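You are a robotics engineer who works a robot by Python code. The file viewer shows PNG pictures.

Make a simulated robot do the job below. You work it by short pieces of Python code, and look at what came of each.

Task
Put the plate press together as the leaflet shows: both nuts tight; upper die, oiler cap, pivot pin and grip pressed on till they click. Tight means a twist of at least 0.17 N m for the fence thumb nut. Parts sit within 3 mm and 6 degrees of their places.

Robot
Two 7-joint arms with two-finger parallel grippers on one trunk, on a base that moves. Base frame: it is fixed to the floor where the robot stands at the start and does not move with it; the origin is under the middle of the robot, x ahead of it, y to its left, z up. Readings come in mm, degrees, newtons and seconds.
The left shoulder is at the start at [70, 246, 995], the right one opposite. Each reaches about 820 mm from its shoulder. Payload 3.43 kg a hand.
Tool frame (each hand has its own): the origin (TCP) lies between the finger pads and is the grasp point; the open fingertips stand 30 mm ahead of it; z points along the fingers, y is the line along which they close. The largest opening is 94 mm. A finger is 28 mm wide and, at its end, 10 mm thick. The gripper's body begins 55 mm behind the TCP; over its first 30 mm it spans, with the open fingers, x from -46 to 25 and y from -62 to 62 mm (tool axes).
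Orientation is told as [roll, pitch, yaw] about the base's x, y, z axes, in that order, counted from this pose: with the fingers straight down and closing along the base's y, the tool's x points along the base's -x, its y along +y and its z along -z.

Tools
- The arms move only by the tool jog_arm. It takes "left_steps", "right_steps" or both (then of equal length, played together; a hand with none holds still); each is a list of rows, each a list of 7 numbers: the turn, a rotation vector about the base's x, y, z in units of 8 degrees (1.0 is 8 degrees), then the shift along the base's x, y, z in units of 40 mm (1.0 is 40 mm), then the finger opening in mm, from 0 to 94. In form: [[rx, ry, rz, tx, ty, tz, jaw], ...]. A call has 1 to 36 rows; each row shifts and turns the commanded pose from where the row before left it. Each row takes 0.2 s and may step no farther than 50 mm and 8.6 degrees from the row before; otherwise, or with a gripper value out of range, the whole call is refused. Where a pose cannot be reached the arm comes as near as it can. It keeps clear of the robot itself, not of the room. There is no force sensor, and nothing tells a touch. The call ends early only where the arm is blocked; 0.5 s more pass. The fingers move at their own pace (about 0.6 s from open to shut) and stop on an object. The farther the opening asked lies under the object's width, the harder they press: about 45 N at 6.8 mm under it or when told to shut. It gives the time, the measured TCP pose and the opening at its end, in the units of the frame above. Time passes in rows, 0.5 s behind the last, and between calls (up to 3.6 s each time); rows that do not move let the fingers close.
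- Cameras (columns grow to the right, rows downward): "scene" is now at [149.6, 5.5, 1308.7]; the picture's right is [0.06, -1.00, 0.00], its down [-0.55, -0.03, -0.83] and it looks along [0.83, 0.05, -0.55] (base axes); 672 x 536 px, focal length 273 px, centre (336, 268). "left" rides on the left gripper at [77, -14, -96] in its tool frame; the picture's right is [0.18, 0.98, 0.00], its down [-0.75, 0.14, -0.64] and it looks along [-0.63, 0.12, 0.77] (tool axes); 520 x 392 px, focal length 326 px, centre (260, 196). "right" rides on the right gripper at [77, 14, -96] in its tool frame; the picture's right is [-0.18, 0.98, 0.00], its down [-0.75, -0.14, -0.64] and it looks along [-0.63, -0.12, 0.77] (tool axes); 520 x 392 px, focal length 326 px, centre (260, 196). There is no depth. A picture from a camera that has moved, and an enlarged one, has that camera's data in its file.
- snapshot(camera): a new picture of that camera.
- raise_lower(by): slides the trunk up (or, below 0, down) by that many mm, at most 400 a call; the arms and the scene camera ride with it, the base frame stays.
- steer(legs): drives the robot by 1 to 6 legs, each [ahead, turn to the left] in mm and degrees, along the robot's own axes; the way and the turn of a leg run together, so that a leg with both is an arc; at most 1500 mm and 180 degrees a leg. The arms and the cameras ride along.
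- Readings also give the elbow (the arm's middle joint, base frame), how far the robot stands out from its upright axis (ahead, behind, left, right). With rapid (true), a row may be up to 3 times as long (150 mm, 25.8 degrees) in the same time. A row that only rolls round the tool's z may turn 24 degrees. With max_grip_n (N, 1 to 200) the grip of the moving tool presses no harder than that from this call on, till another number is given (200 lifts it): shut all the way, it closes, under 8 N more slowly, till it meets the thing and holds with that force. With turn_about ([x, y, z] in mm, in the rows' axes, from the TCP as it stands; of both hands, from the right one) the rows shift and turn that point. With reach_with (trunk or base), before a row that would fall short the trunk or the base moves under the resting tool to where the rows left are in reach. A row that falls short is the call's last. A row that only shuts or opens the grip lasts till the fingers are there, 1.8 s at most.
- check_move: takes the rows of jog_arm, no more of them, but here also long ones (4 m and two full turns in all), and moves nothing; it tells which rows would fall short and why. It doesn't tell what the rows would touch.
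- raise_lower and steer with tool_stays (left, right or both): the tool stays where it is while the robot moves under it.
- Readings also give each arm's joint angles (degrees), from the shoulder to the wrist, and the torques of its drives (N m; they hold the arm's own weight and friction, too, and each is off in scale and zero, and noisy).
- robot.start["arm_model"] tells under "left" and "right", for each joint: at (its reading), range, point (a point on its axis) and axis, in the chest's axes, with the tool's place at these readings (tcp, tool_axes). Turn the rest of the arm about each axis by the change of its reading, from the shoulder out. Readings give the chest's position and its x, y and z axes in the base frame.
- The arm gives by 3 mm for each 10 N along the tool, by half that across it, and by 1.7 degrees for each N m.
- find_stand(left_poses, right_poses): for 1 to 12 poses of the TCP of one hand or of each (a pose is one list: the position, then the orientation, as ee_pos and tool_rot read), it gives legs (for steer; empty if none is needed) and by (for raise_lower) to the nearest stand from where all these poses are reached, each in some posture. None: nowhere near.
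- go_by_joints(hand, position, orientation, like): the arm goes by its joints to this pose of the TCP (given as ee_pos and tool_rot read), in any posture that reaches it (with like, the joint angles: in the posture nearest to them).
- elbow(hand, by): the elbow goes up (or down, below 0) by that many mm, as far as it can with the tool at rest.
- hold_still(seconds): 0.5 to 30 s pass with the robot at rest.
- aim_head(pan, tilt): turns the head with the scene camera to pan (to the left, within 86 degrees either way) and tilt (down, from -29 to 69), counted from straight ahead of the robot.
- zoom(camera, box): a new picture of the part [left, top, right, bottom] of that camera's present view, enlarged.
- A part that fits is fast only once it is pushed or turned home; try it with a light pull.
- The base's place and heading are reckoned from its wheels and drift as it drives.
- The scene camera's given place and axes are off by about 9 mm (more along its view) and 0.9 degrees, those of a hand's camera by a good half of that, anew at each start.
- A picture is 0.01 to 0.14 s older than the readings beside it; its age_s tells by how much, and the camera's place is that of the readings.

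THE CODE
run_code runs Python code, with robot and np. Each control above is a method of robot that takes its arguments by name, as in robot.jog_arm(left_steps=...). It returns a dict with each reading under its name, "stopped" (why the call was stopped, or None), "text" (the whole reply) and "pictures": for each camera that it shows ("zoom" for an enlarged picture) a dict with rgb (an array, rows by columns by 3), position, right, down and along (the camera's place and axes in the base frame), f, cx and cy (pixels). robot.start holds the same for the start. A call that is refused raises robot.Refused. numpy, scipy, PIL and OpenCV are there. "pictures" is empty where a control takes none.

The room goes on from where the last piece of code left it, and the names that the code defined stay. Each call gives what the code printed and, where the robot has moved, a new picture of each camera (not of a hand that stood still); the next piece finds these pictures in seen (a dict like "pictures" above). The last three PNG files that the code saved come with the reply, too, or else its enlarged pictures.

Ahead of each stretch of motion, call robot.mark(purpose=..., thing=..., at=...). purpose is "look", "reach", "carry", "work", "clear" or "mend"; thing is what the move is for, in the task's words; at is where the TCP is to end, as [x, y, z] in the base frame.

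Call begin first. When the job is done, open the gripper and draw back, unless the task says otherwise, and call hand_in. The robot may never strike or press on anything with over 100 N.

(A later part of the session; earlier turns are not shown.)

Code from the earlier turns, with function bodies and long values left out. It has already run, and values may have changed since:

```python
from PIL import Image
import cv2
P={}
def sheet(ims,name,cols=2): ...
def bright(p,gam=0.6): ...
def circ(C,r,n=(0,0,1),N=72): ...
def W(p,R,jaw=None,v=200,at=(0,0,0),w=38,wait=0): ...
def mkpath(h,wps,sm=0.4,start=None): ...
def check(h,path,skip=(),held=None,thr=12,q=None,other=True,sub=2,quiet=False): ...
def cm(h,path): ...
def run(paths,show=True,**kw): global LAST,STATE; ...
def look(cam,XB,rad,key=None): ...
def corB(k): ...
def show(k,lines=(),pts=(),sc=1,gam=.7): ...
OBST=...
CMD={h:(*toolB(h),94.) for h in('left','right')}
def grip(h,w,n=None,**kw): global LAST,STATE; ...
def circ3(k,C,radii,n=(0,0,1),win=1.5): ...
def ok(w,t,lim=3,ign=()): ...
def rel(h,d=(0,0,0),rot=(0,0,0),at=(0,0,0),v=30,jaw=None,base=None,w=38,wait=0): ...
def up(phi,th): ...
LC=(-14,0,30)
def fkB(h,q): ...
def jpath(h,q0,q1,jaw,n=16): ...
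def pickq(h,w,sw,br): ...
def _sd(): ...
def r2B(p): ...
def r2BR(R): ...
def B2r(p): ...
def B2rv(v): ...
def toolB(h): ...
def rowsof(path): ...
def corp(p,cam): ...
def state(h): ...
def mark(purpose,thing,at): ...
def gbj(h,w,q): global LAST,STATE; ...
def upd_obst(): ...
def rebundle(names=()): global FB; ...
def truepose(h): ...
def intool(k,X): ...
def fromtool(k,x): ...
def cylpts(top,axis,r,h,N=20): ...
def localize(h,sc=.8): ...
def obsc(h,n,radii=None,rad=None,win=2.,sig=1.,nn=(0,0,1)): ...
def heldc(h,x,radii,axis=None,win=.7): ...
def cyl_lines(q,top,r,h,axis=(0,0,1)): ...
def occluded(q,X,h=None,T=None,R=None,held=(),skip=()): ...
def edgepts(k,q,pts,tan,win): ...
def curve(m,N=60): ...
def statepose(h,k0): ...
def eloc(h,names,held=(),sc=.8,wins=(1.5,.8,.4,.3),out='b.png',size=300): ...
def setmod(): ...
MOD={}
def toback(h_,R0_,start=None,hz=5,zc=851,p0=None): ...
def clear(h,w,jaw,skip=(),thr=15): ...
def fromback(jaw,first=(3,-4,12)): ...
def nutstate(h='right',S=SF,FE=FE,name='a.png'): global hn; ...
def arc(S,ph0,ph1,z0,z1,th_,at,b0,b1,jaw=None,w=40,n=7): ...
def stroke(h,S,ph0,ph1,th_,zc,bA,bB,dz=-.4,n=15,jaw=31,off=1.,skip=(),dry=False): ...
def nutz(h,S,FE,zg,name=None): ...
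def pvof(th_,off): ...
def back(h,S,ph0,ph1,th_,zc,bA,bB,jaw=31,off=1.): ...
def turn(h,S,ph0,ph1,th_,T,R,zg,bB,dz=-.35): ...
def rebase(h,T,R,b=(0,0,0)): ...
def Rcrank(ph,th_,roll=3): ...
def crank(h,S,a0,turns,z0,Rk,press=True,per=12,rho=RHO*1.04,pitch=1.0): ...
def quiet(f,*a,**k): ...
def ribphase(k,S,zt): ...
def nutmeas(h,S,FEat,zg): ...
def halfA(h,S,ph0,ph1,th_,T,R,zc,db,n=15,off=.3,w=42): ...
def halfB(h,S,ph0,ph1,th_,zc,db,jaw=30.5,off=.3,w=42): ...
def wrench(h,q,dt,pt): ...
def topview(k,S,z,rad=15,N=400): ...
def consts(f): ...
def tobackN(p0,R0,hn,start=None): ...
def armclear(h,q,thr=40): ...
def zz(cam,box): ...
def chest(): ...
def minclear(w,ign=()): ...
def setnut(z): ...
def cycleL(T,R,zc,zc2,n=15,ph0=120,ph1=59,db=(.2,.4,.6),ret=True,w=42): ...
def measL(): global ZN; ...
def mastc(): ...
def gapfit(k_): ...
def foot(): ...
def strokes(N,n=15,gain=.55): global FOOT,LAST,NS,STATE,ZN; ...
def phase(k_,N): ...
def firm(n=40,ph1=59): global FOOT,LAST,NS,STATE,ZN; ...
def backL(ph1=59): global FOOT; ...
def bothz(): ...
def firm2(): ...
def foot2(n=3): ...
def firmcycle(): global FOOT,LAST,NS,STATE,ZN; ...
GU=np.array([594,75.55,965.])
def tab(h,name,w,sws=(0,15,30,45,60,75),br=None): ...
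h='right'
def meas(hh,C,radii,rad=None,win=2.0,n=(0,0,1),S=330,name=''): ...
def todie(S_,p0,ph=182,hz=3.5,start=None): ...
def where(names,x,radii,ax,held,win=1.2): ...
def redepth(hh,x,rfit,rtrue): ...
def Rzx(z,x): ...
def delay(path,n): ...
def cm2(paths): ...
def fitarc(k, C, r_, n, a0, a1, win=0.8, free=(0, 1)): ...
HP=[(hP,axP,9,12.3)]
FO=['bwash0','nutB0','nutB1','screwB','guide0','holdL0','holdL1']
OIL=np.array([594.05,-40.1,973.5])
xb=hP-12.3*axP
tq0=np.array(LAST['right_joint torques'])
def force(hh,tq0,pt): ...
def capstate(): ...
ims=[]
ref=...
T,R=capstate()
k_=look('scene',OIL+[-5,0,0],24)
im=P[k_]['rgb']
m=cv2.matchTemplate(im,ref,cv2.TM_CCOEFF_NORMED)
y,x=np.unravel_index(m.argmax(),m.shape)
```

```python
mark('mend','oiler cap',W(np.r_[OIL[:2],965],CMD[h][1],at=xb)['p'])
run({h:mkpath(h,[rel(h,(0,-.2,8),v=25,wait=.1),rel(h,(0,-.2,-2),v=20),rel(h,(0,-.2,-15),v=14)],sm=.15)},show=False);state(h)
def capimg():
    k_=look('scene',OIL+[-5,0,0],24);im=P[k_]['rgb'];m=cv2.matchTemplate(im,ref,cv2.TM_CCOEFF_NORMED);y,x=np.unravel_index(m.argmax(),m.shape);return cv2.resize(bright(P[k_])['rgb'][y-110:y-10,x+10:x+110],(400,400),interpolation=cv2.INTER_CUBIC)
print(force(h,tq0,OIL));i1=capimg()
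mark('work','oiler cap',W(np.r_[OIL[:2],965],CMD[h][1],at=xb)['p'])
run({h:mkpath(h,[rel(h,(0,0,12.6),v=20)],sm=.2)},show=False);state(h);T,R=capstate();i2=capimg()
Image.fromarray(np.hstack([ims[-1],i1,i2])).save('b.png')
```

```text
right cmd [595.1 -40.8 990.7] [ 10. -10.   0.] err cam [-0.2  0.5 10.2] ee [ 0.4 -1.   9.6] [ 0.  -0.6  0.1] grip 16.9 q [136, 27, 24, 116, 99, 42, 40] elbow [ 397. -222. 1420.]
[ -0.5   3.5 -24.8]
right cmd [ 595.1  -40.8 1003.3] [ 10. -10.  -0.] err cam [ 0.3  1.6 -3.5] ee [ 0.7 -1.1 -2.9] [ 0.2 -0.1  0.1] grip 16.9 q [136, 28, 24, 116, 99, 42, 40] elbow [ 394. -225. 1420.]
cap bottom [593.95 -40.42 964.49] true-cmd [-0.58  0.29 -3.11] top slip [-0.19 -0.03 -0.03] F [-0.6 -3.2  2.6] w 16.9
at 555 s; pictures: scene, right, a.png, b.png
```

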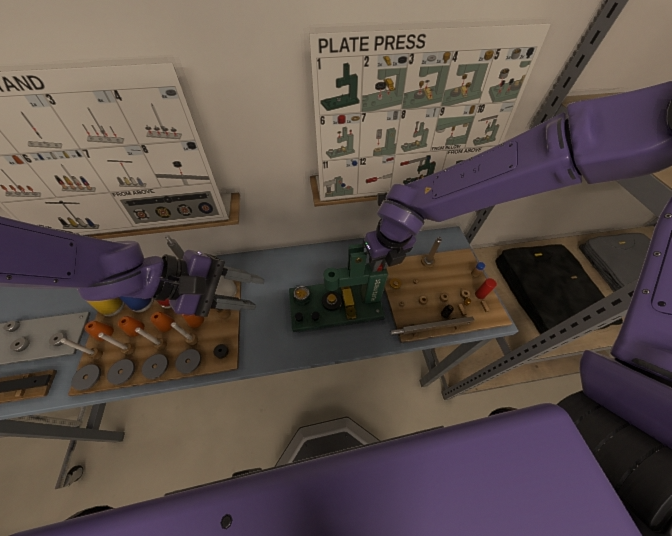

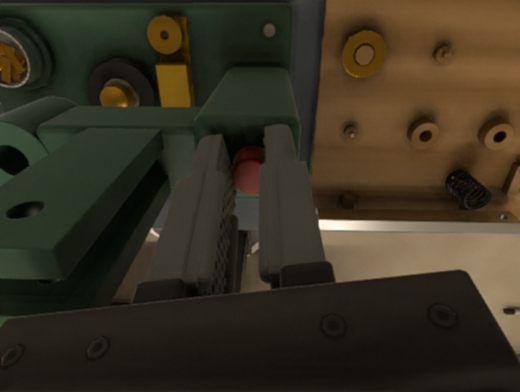

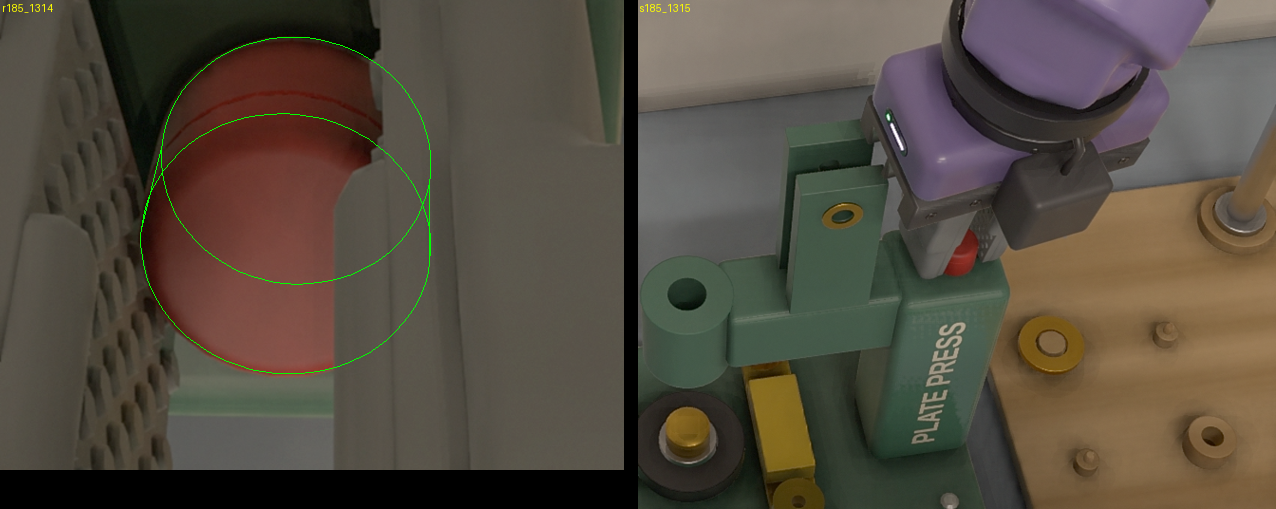

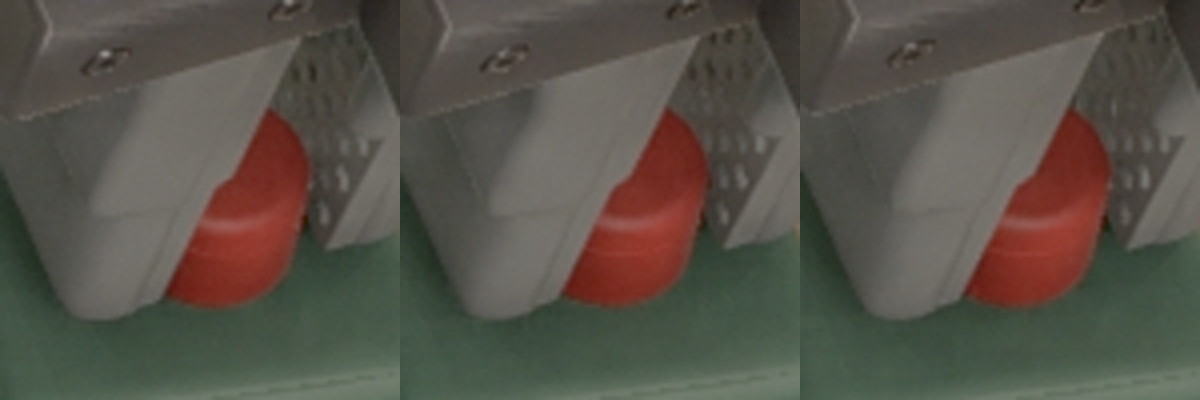

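```python
mark('clear','oiler cap',CMD[h][0]+[0,0,20]);z_a=T[2]
grip(h,25);T,R=eloc(h,FO,out=None);print('hand rose on release by %.2f'%(T[2]-z_a),force(h,tq0,OIL))
k=look(h,[594,-40,971],16);i3=show(k,lines=cyl_lines(corB(k),[594,-40.1,977.3],8.9,12.3),sc=1.2);i4=show(look('scene',OIL+[-5,0,0],24),sc=.95);sheet([i3,i4],'a.png')
OBST['capP']=('c',594,-40.1,9,965,977.5);OBST.pop('oiler',None)
BW=np.array([625.29,-121.12,822.87]);thw_=33;phw_=185;pvW=pvof(thw_,2.5)
p,Rc,j=CMD[h]
pa=mkpath(h,[W(p+[0,-1,17],Rc,26,v=60),W([596,-90,985],up(190,16),34,at=pvW,v=150),W([606,-135,930],up(188,26),42,at=pvW,v=200),W([620,-128,865],up(phw_,thw_),44,at=pvW,v=200),W(np.r_[BW[:2],830],up(phw_,thw_),44,at=pvW,v=100)])
q_,w=check(h,pa,thr=20);t=cm(h,pa);print(clear(h,W(np.r_[BW[:2],817.5],up(phw_,thw_),at=pvW),42,skip=('bwash',),thr=25))
```

```text
t 555.7 None
right cmd [ 595.1  -40.8 1003.3] [ 10. -10.  -0.] err cam [-0.1  1.  -1.7] ee [-0.3 -0.4 -1.9] [ 0.3 -0.1  0.2] grip 24.8 q [136, 28, 24, 116, 99, 42, 39] elbow [ 394. -225. 1420.]
right eloc true-cmd [-0.41 -0.19 -1.97] [ 0.25 -0.13  0.19] prior chi2 13.6 {'bwash0': (58, 0.1), 'nutB0': (59, 0.1), 'nutB1': (58, 0.1), 'screwB': (59, 0.16), 'guide0': (20, 0.18), 'holdL0': (57, 0.07), 'holdL1': (59, 0.04)}
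hand rose on release by 1.14 [-0.2 -0.1 -0.2]
right 11 rows; ik err 0.1 q [109.  46.  25. 113.  14.  39.  98.] elbow [ 402. -300. 1290.] | close: [((2.5, 2), ('tip', 'capP')), ((6.6, 1), ('tip', 'column')), ((8.8, 11), ('tip', 'bwash')), ((9.0, 1), ('tip', 'beam')), ((10.6, 1), ('body', 'cheeks')), ((11.9, 1), ('fing', 'cheeks')), ((12.7, 11), ('body', 'column')), ((14.3, 1), ('fing', 'capP')), ((16.3, 1), ('tip', 'cheeks')), ((17.9, 11), ('tip', 'tray')), ((19.1, 6), ('fing', 'column'))]
every row is in reach
[(5.4, ('tip', 'tray')), (12.7, ('body', 'column')), (17.5, ('tip', 'bench'))]
at 556 s; pictures: scene, right, a.png
```

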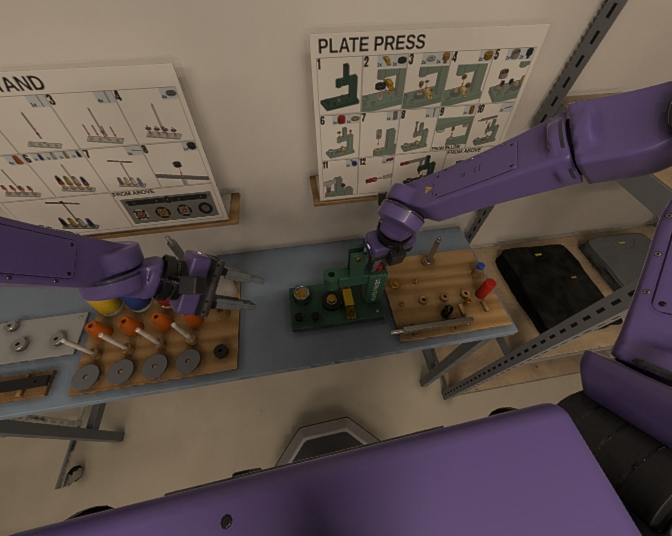

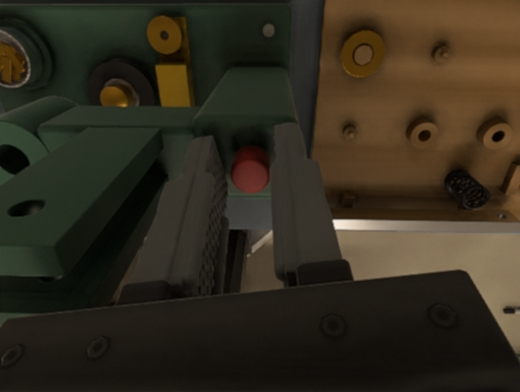

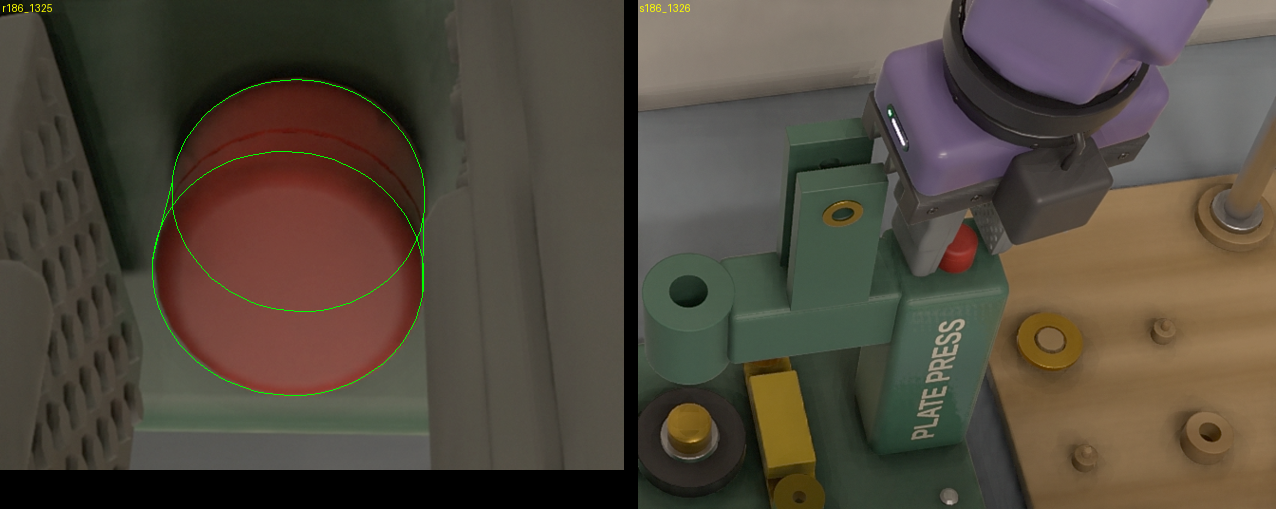

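```python
rebase(h,CMD[h][0]+[0,0,-1],R);p,Rc,j=CMD[h]
pa=mkpath(h,[W(p+[0,0,17],Rc,26,v=60,wait=.05),W([596,-90,988],up(190,16),34,at=pvW,v=150),W([606,-137,930],up(188,26),42,at=pvW,v=200),W([620,-128,865],up(phw_,thw_),44,at=pvW,v=200),W(np.r_[BW[:2],829],up(phw_,thw_),44,at=pvW,v=100)])
q_,w=check(h,pa,thr=14);t=cm(h,pa)
if ok(w,t,lim=6,ign=('capP',)):
    mark('reach','brass washer',W(np.r_[BW[:2],817.5],up(phw_,thw_),at=pvW)['p']);run({h:pa},show=False)
    T,R=eloc(h,['bwash0','screwB','holdL0','holdL1'],out='b.png')
    C2,r2,k,im=meas(h,BW,[17,8.7],name='bw',win=.8,S=520,rad=22);sheet([im,show(look('scene',BW,25),sc=.8)],'a.png')
```

```text
right 11 rows; ik err 0.2 q [108.  47.  25. 112.  13.  39.  98.] elbow [ 402. -300. 1288.] | close: [((2.5, 2), ('tip', 'capP')), ((5.9, 1), ('tip', 'column')), ((8.0, 11), ('tip', 'bwash')), ((8.4, 1), ('tip', 'beam')), ((9.9, 1), ('body', 'cheeks')), ((11.8, 1), ('fing', 'cheeks')), ((12.7, 11), ('body', 'column')), ((13.7, 1), ('fing', 'capP'))]
every row is in reach
at 556 s; pictures: scene
```

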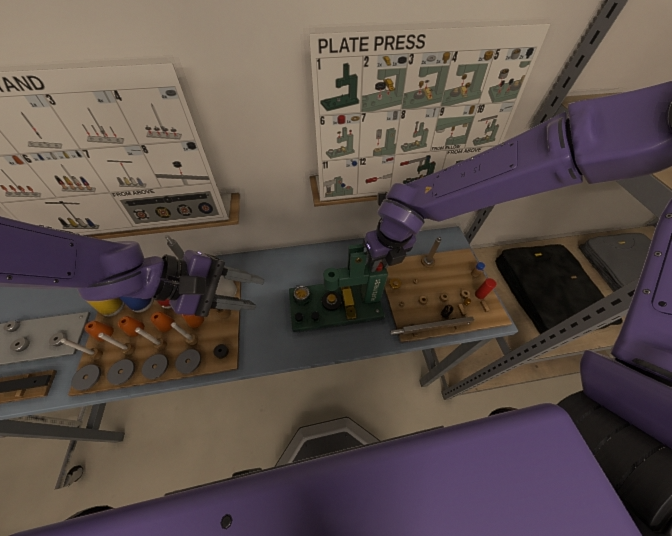

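```python
mark('reach','brass washer',W(np.r_[BW[:2],817.5],up(phw_,thw_),at=pvW)['p']);run({h:pa},show=False)
T,R=eloc(h,['bwash0','screwB','holdL0','holdL1'],out='b.png')
C2,r2,k,im=meas(h,BW,[17,8.7],name='bw',win=.8,S=520,rad=22);sheet([im,show(look('scene',BW,25),sc=.8)],'a.png')
```

```text
holdL0 hidden
holdL1 hidden
right eloc true-cmd [-0.15 -0.05  0.09] [-0.    0.16  0.1 ] prior chi2 3.4 {'bwash0': (46, 0.09), 'screwB': (59, 0.03)}
bw [ 624.9  -121.34  822.87] [16.83  8.22] sc 6.0
at 558 s; pictures: scene, right, b.png, a.png
```

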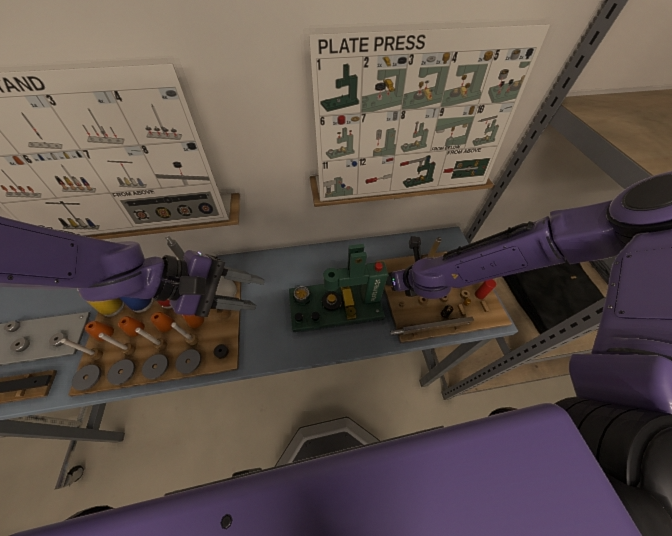

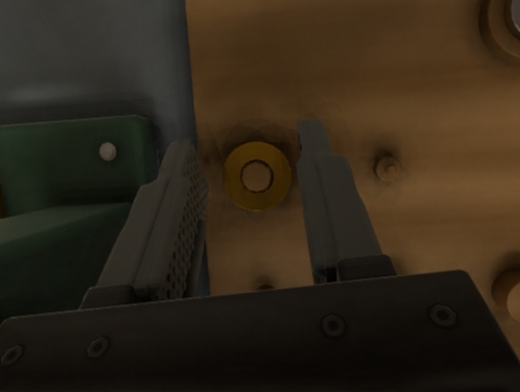

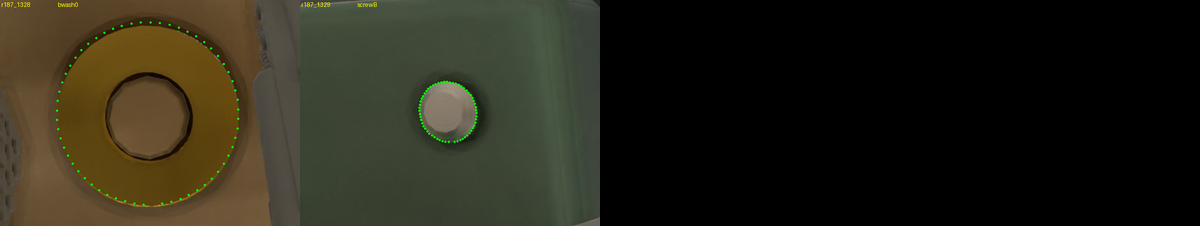

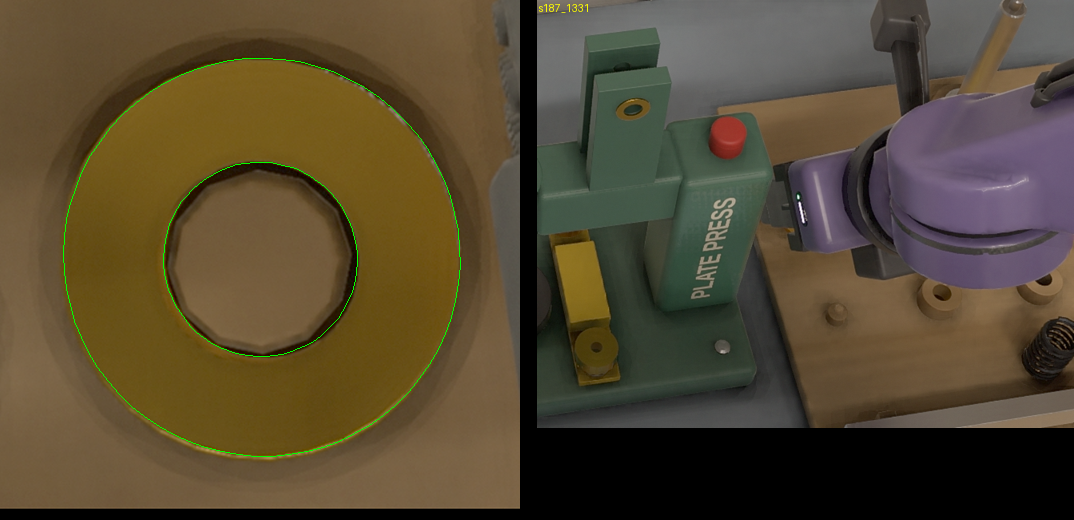

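```python
rebase(h,T,R);BWm=C2.copy()
run({h:mkpath(h,[W(np.r_[BWm[:2],818],up(phw_,thw_),40,at=pvW,v=30)],sm=.2)},show=False)
MOD['bwash0']=('c',BWm.copy(),16.85);MOD['bwash1']=('c',BWm.copy(),8.24)
T,R=eloc(h,['bwash0','bwash1','screwB'],out=None);print('pivot',T+R@pvW,force(h,np.zeros(7),BW)*0)
if abs((T+R@pvW)[2]-818)<1.2 and np.hypot(*((T+R@pvW)[:2]-BWm[:2]))<1.8:
    grip(h,0,12);axW=CMD[h][1].T@[0,0,1.];hW,im=heldc(h,R.T@(BWm-T),[16.85,8.24],axis=axW,win=1.5);sheet([im],'a.png')
```

```text
right eloc true-cmd [-0.63  0.31 -0.69] [0.07 0.14 0.08] prior chi2 3.8 {'bwash0': (55, 0.08), 'bwash1': (59, 0.08), 'screwB': (59, 0.04)}
pivot [ 624.19 -120.98  817.29] [-0. -0.  0.]
t 560.6 None
right cmd [ 617.8 -122.   850.8] [  5. -33.  -0.] err cam [-0.1  0.2 -1.1] ee [ 2.3 -0.4 -0.4] [0.1 0.2 0.1] grip 33.1 q [105, 47, 27, 110, 12, 39, 98] elbow [ 403. -301. 1278.]
held [-8.77  0.06 26.74] moved [-0.46 -0.35 -0.29] r [16.99  8.22] sc 5.7
at 561 s; pictures: scene, right, a.png
```

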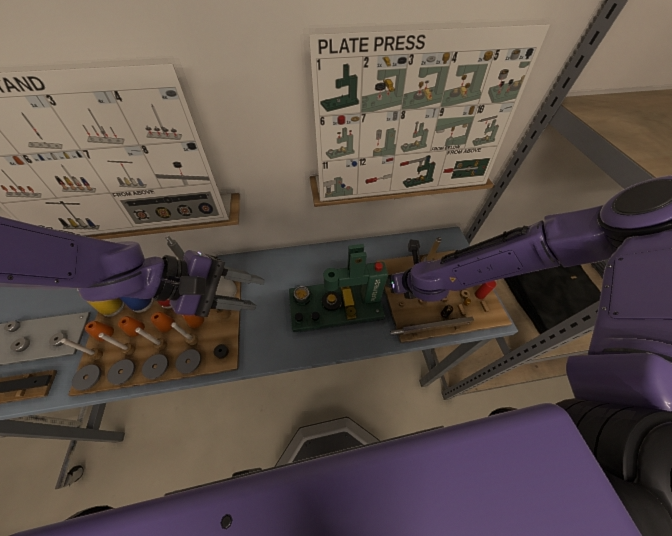

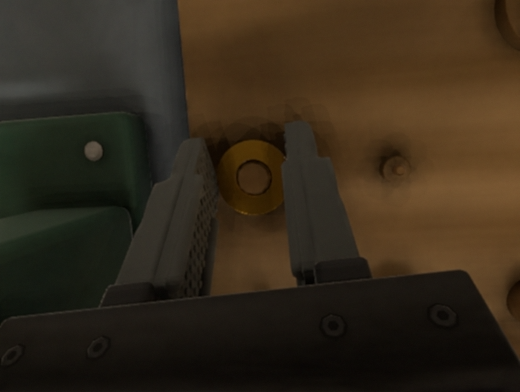

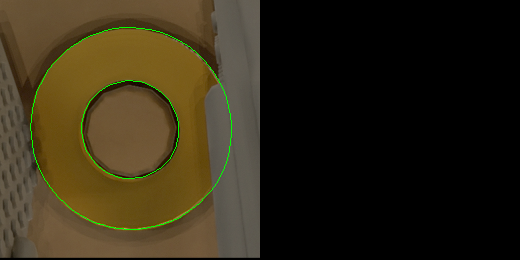

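```python
heldW=cylpts(hW,axW,17,3.5);HW=[(hW,axW,17,3.5)];OBST.pop('bwash',None);OBST['bwH']=('c',625,-121.2,14,812,824)
p0=CMD[h][0]+CMD[h][1]@hW;phg=178
pb=mkpath(h,[W(p0+[0,0,14],CMD[h][1],at=hW,v=45),W([590,-128,890],up(184,thw_),at=hW,v=180),W([540,-85,960],up(180,thw_),at=hW,v=220),W([530,0,985],up(176,thw_),at=hW,v=220),W([540,72,987],up(176,thw_),at=hW,v=200),W([575,80,982],up(phg,thw_),at=hW,v=120),W(GU+[-1,1,11],up(phg,thw_),at=hW,v=50)])
q3,w=check(h,pb,held=heldW,thr=22,skip=('tray','bench','bwH'));t=cm(h,pb)
if ok(w,t,lim=5,ign=('guide',)):
    mark('carry','brass washer',W(GU+[0,0,6],up(phg,thw_),at=hW)['p']);run({h:pb},show=False)
    k=look(h,GU+[0,0,5],26);sheet([show(k,sc=1.5,lines=[circ(GU,8.35),circ(GU,19.9)]),show(look('left',GU+[0,0,8],40),sc=1)],'a.png')
```

```text
right 16 rows; ik err 0.2 q [119.  22.  48. 121.  42.  69.  94.] elbow [ 443. -184. 1366.] | close: [((1.0, 7), ('tip', 'column')), ((4.4, 16), ('tip', 'beam')), ((5.4, 16), ('tip', 'guide')), ((6.5, 16), ('held', 'beam')), ((7.5, 16), ('held', 'guide')), ((7.7, 6), ('fing', 'column')), ((9.7, 16), ('fing', 'cheeks')), ((9.8, 12), ('tip', 'cheeks')), ((12.9, 1), ('body', 'column')), ((13.6, 16), ('body', 'cheeks')), ((14.6, 8), ('held', 'column')), ((19.5, 16), ('fing', 'beam')), ((20.5, 16), ('fing', 'guide'))]
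every row is in reach
at 561 s; pictures: scene
```

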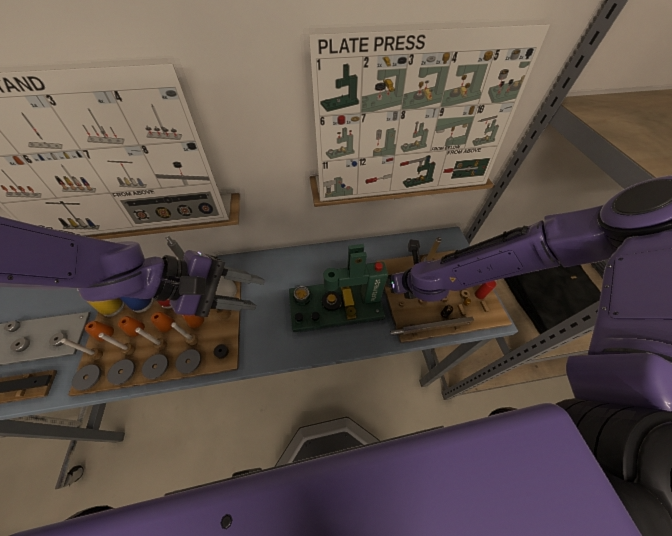

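```python
OBST['beam']=('b',[578,-14,926],[610,60,965]);OBST['column']=('b',[571,-62,821.5],[617,-14,965])
pb=mkpath(h,[W(p0+[0,0,14],CMD[h][1],at=hW,v=45),W([590,-132,895],up(184,thw_),at=hW,v=180),W([540,-105,972],up(180,thw_),at=hW,v=220),W([527,0,987],up(176,thw_),at=hW,v=220),W([536,74,987],up(176,thw_),at=hW,v=200),W([575,81,982],up(phg,thw_),at=hW,v=120),W(GU+[-1,1,11],up(phg,thw_),at=hW,v=50)])
q3,w=check(h,pb,held=heldW,thr=22,skip=('tray','bench','bwH'));t=cm(h,pb)
if ok(w,t,lim=5,ign=('guide','beam')):
    mark('carry','brass washer',W(GU+[0,0,6],up(phg,thw_),at=hW)['p']);run({h:pb},show=False)
    k=look(h,GU+[0,0,5],26);sheet([show(k,sc=1.5,lines=[circ(GU,8.35),circ(GU,19.9)]),show(look('left',GU+[0,0,8],40),sc=1)],'a.png')
```

```text
right 16 rows; ik err 0.3 q [119.  21.  48. 121.  43.  68.  95.] elbow [ 443. -182. 1368.] | close: [((5.4, 16), ('tip', 'beam')), ((5.4, 16), ('tip', 'guide')), ((7.5, 16), ('held', 'beam')), ((7.5, 16), ('held', 'guide')), ((9.7, 16), ('fing', 'cheeks')), ((12.9, 1), ('body', 'column')), ((13.4, 12), ('tip', 'cheeks')), ((13.5, 7), ('tip', 'column')), ((13.6, 16), ('body', 'cheeks')), ((19.2, 8), ('held', 'column')), ((20.5, 16), ('fing', 'beam')), ((20.5, 16), ('fing', 'guide')), ((20.8, 6), ('fing', 'column'))]
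every row is in reach
at 564 s; pictures: scene, right, a.png
```

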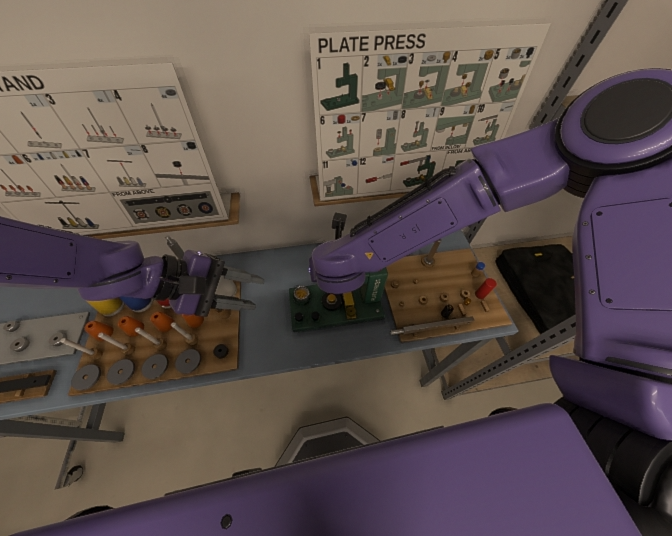

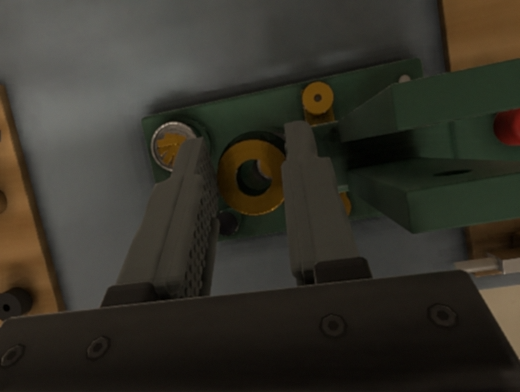

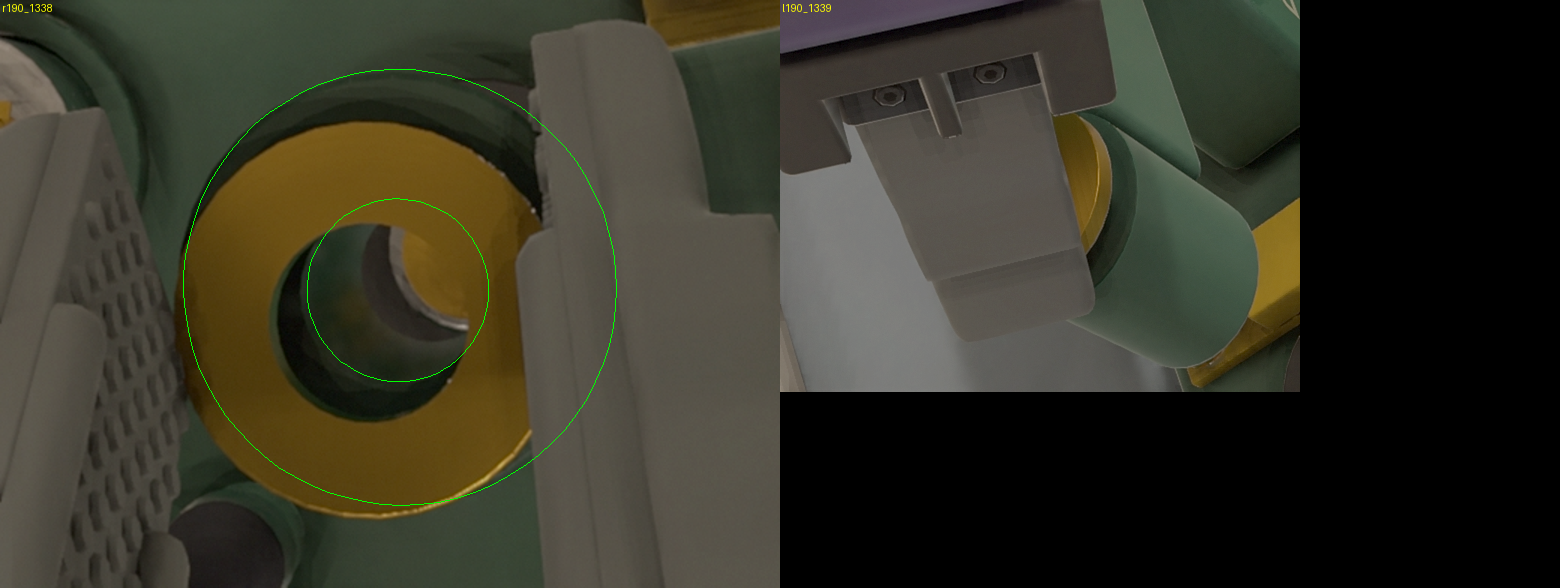

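```python
MOD['capP']=('c',np.array([594,-40.1,976.5]),8.9)
FG=['guide1','nutB0','nutB1','screwB']
T,R=eloc(h,FG,held=HW,out='b.png')
def washoff(sh=True):
    k=look(h,GU+[0,0,3],22);q=corB(k);Cw,r2,sc_=circ3(k,fromtool(k,hW),[16.95,8.22],win=.8)
    G1=fitarc(k,GU,8.35,(0,0,1),95,200,win=.7);G2=fitarc(k,GU,19.9,(0,0,1),-25,55,win=.7)
    print('washer',Cw.round(2),r2,'bore',(G1-GU).round(2),'outer',(G2-GU).round(2))
    if sh: sheet([show(k,sc=2,gam=.5,lines=[circ(G1,8.35),circ(G2,19.9),circ(Cw,r2[1])])],'a.png',cols=1)
    return Cw,G1,G2
Cw,G1,G2=washoff()
```

```text
screwB hidden
right eloc true-cmd [-0.63  0.03 -0.53] [ 0.21  0.06 -0.1 ] prior chi2 4.5 {'guide1': (19, 0.03), 'nutB0': (59, 0.03), 'nutB1': (59, 0.09)}
washer [592.33  76.93 975.46] [17.01  8.55] bore [-0.2   0.73  0.  ] outer [-0.01  0.13  0.  ]
at 564 s; pictures: b.png, a.png
```

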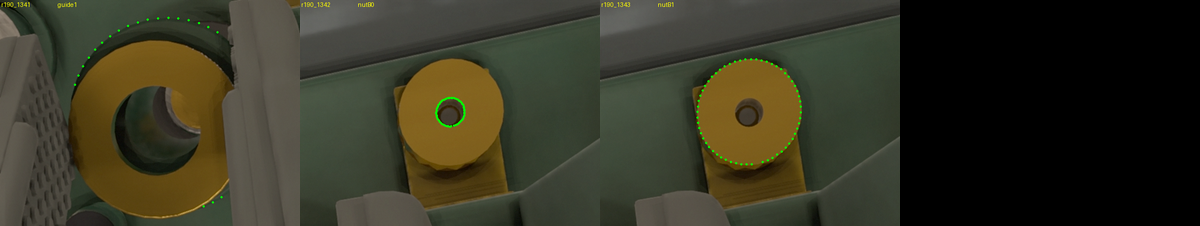

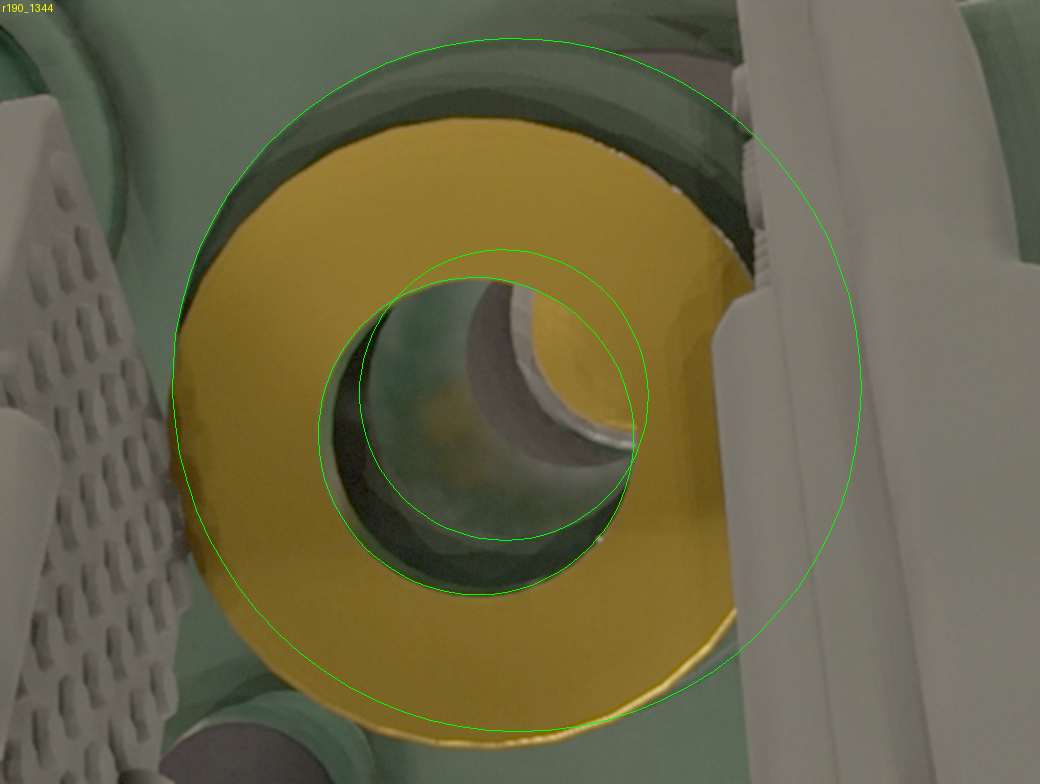

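```python
e=GU-(T+R@hW);run({h:mkpath(h,[rel(h,(e[0],e[1],-2.2),v=10),rel(h,(e[0],e[1],-4),v=8)],sm=.2)},show=False)
T,R=eloc(h,FG,held=HW,out=None);print('washer',T+R@hW,'corner',T+R@np.array(LC));Cw,G1,G2=washoff()
```

```text
right eloc true-cmd [ 0.04  0.23 -0.73] [ 0.21  0.04 -0.12] prior chi2 7.6 {'guide1': (33, 0.06), 'nutB0': (59, 0.07), 'nutB1': (59, 0.07), 'screwB': (23, 0.09)}
washer [594.68  75.75 971.26] corner [592.07  75.92 965.68]
washer [594.76  75.68 971.26] [16.91  8.26] bore [-0.19  0.79  0.  ] outer [-0.03  0.08  0.  ]
at 565 s; pictures: scene, right, a.png
```

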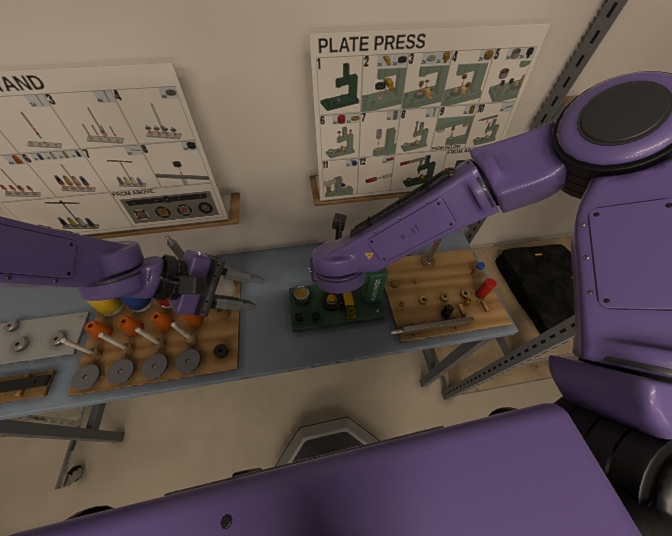

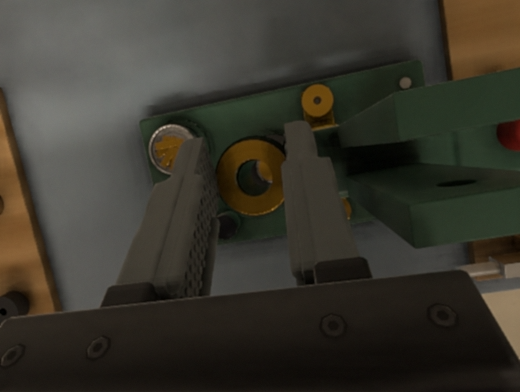

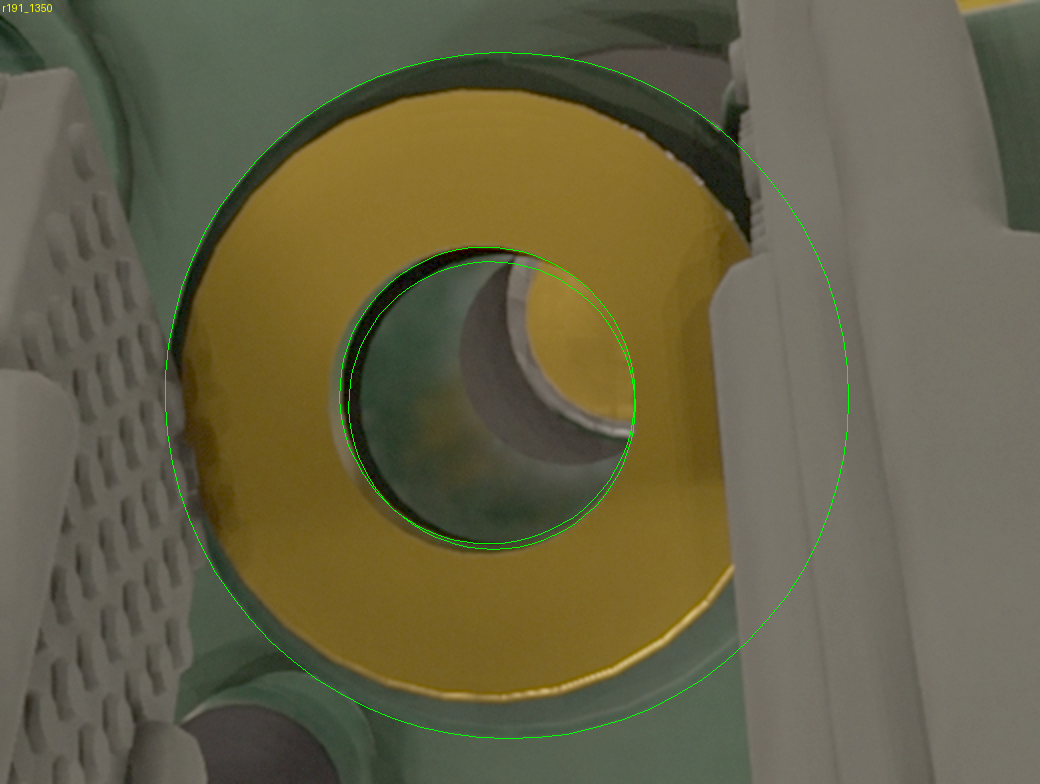

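```python
run({h:mkpath(h,[rel(h,(-.6,-.15,-1.2),v=8)],sm=.1)},show=False)
T,R=eloc(h,FG,held=HW,out=None);cw=T+R@hW;print('washer',cw,'corner',T+R@np.array(LC))
if np.hypot(*(cw-GU)[:2])<.6:
    mark('clear','brass washer',CMD[h][0]+[-10,0,15]);grip(h,38.5)
    T,R=eloc(h,FG,held=[(R.T@(GU+[0,0,3.5]-T),axW,17,3.5)],out=None)
    C2,r2,k,im=meas(h,GU+[0,0,3.5],[16.95,8.25],name='washer',win=.9,S=600,rad=22);sheet([im],'a.png',cols=1)
```

```text
right eloc true-cmd [ 0.63  0.3  -0.14] [ 0.19 -0.01 -0.13] prior chi2 7.5 {'guide1': (33, 0.07), 'nutB0': (59, 0.07), 'nutB1': (59, 0.08), 'screwB': (15, 0.07)}
washer [594.7   75.66 970.66] corner [592.09  75.83 965.07]
at 566 s; pictures: scene, 2243_zoom.png, 2244_zoom.png, 2245_zoom.png
```

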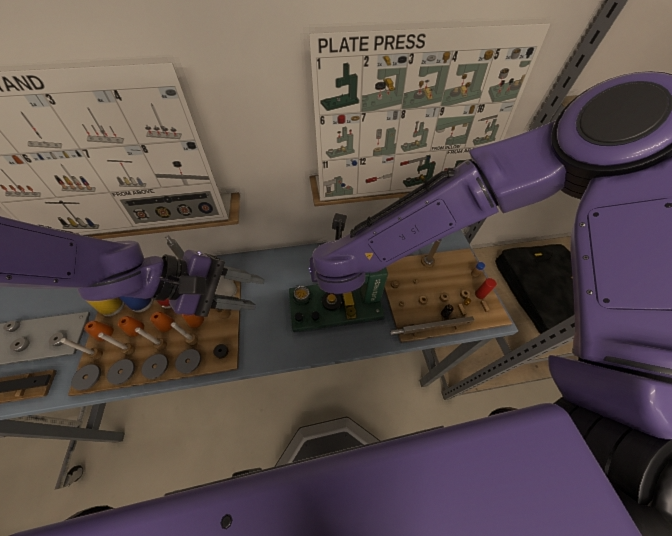

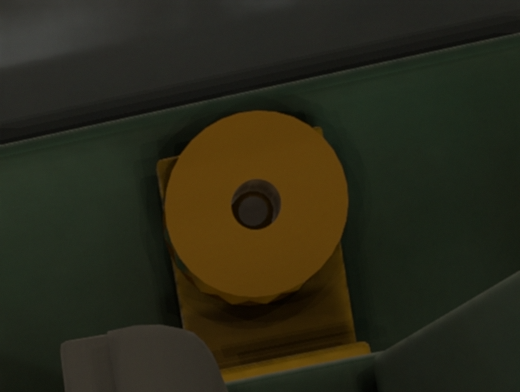

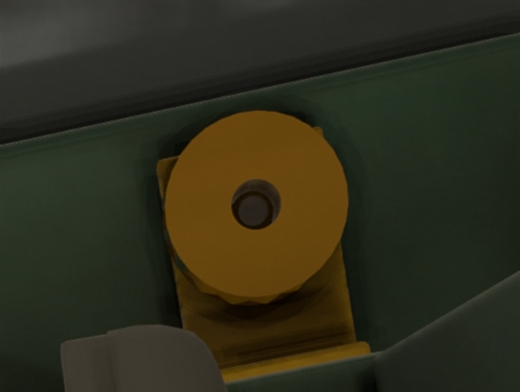

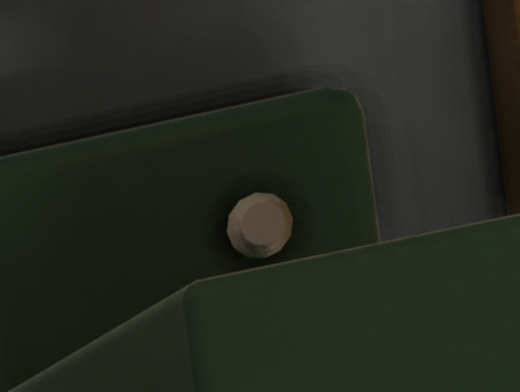

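```python
run({h:mkpath(h,[rel(h,(-.6,0,.4),v=8)],sm=.1)},show=False)
T,R=eloc(h,FG,held=HW,out=None);cw=T+R@hW;print('washer',cw,'corner',T+R@np.array(LC))
if np.hypot(*(cw-GU)[:2])<.75:
    mark('clear','brass washer',CMD[h][0]+[-10,0,15]);grip(h,38.5)
    T,R=eloc(h,FG,held=[(R.T@(GU+[0,0,3.5]-T),axW,17,3.5)],out=None)
    C2,r2,k,im=meas(h,GU+[0,0,3.5],[16.95,8.25],name='washer',win=.9,S=600,rad=22);sheet([im],'a.png',cols=1)
```

```text
screwB hidden
right eloc true-cmd [ 1.15  0.31 -0.39] [ 0.09 -0.08 -0.05] prior chi2 7.3 {'guide1': (32, 0.05), 'nutB0': (59, 0.03), 'nutB1': (59, 0.08)}
washer [594.65  75.64 970.82] corner [592.04  75.8  965.23]
t 566.6 None
right cmd [586.3  75.6 998.4] [358. -33.   0.] err cam [ 0.3  1.  -0.8] ee [ 1.3  0.6 -0.4] [ 0.1 -0.1 -0. ] grip 37.9 q [120, 21, 46, 121, 42, 67, 96] elbow [ 443. -177. 1369.]
screwB hidden
right eloc true-cmd [ 0.1   0.4  -0.07] [ 0.06 -0.11 -0.02] prior chi2 2.7 {'guide1': (38, 0.04), 'nutB0': (59, 0.04), 'nutB1': (59, 0.08)}
washer [593.87  75.86 968.5 ] [17.    8.56] sc 6.3
at 567 s; pictures: scene, right, a.png
```

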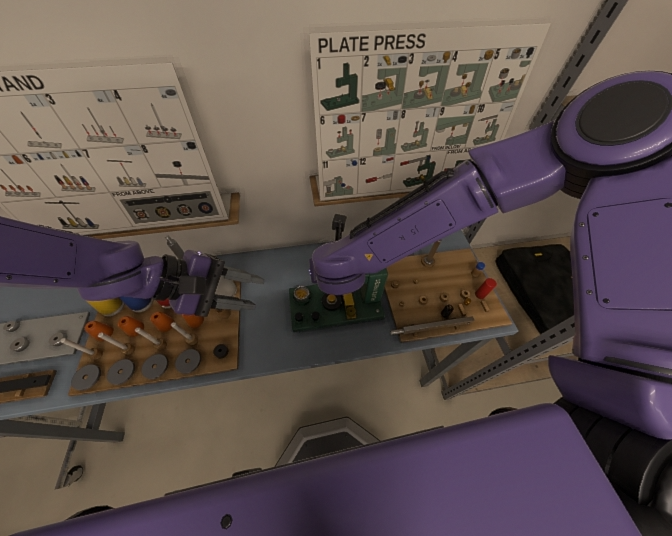

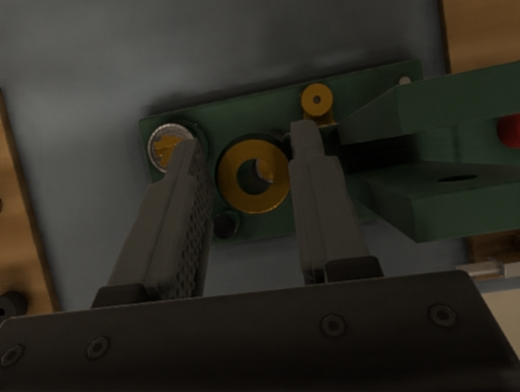

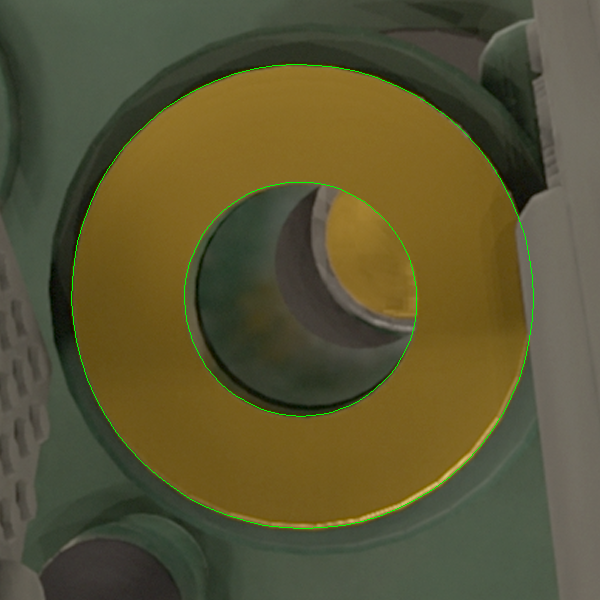

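```python
OBST['bwP']=('c',593.9,75.8,17,965,968.5);MOD['bwP0']=('c',np.array([593.87,75.86,968.5]),17.);MOD['bwP1']=('c',np.array([593.87,75.86,968.5]),8.56)
SP=np.array([510.3,-231.3,849.]);ths=30;phs=176;pvS=pvof(ths,2)
p,Rc,j=CMD[h]
pa=mkpath(h,[W(p+[-1,0,10],Rc,38.5,v=35),W([560,78,984],up(177,thw_),38,at=pvS,v=120),W([527,55,984],up(176,thw_),38,at=pvS,v=200),W([520,-60,965],up(176,ths),36,at=pvS,v=230),W([512,-190,895],up(phs,ths),36,at=pvS,v=230),W(SP+[0,3,14],up(phs,ths),36,at=pvS,v=130),W(SP+[0,0,9],up(phs,ths),36,at=pvS,v=50)])
q_,w=check(h,pa,thr=20);t=cm(h,pa)
if ok(w,t,lim=5,ign=('guide','beam','bwP')):
    mark('reach','spring',W(SP+[0,0,-17],up(phs,ths),at=pvS)['p']);run({h:pa},show=False);state(h)
    k=look(h,SP+[0,0,-15],24);sheet([show(k,sc=1.3,lines=cyl_lines(corB(k),SP,11.7,37)),show(look('scene',SP+[0,0,-15],35),sc=1)],'a.png')
```

```text
right 15 rows; ik err 6.8 q [151.  68. -21. 131.   8.  39.  90.] elbow [ 270. -376. 1320.] | close: [((1.5, 1), ('tip', 'beam')), ((1.5, 1), ('tip', 'guide')), ((1.8, 1), ('tip', 'bwP')), ((5.0, 4), ('fing', 'cheeks')), ((7.5, 15), ('tip', 'spring')), ((7.6, 4), ('tip', 'cheeks')), ((10.2, 1), ('body', 'cheeks')), ((14.4, 1), ('fing', 'bwP')), ((16.6, 1), ('fing', 'beam')), ((16.9, 1), ('fing', 'guide'))]
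every row is in reach
right cmd [ 505.4 -231.   891. ] [356. -30.   0.] err cam [ 0.3  0.1 -1. ] ee [ 2.4  0.3 -2.9] [ 0.2  0.2 -0.1] grip 36.1 q [149, 68, -19, 130, 8, 39, 90] elbow [ 274. -376. 1319.]
at 570 s; pictures: scene, right, a.png
```

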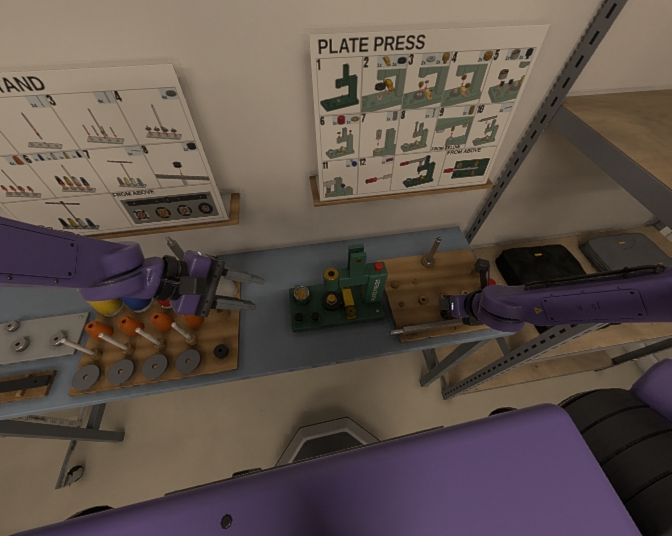

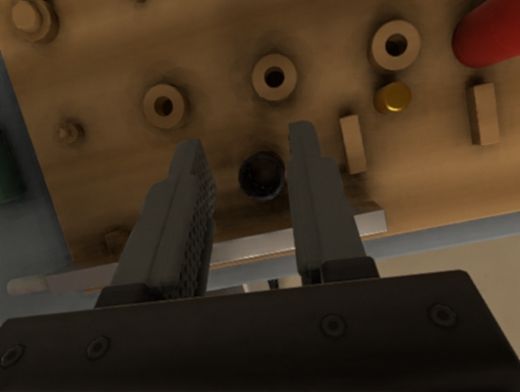

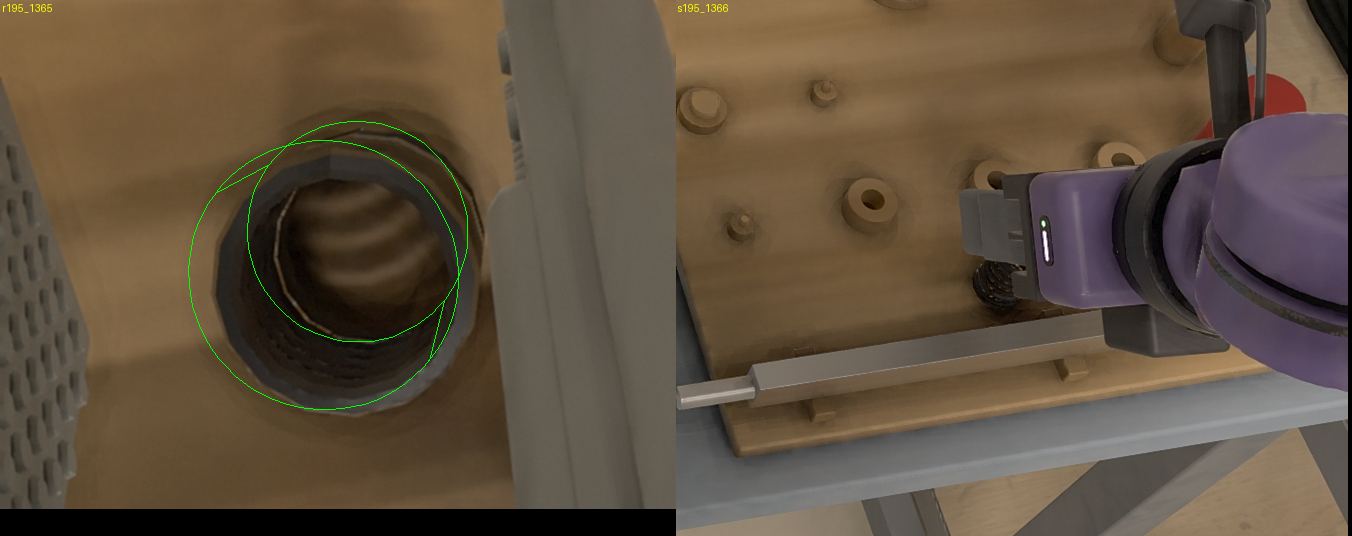

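```python
T,R=eloc(h,['holdL0','holdL1','die0'],out='b.png')
for nm,C in (('h1',[559.3,-249.3,824]),('h2',[559.3,-313.3,824])):
    C2,r2,k,im=meas(h,C,[12.02,5.65],name=nm,win=1.5);MOD[nm+'0']=('c',C2.copy(),12.02);MOD[nm+'1']=('c',C2.copy(),5.65)
k=look(h,SP+[0,0,-10],20);q=corB(k)
C2,r2,sc_=circ3(k,SP+[-1.3,-1.7,0],[11.4,9.2],win=1.2);print(C2,r2)
Cb,rb,sc_=circ3(k,[C2[0],C2[1],813],[11.4],win=1.0);print(Cb,rb)
sheet([show(k,sc=1.3,gam=.45),show(k,sc=1.3,gam=.45,lines=[circ(C2,r_) for r_ in r2]+[circ([C2[0],C2[1],813],11.4)])],'a.png');m_sp=C2
```

```text
right eloc true-cmd [ 1.39  0.28 -1.57] [ 0.16  0.08 -0.11] prior chi2 11.4 {'holdL0': (59, 0.05), 'holdL1': (59, 0.04), 'die0': (58, 0.06)}
h1 [ 559.24 -249.29  824.  ] [11.98  5.63] sc 6.0
h2 [ 559.33 -313.37  824.  ] [12.    5.63] sc 7.0
[ 510.29 -233.14  849.  ] [11.36  9.44]
[ 509.22 -233.41  813.  ] [10.95]
at 570 s; pictures: b.png, a.png
```

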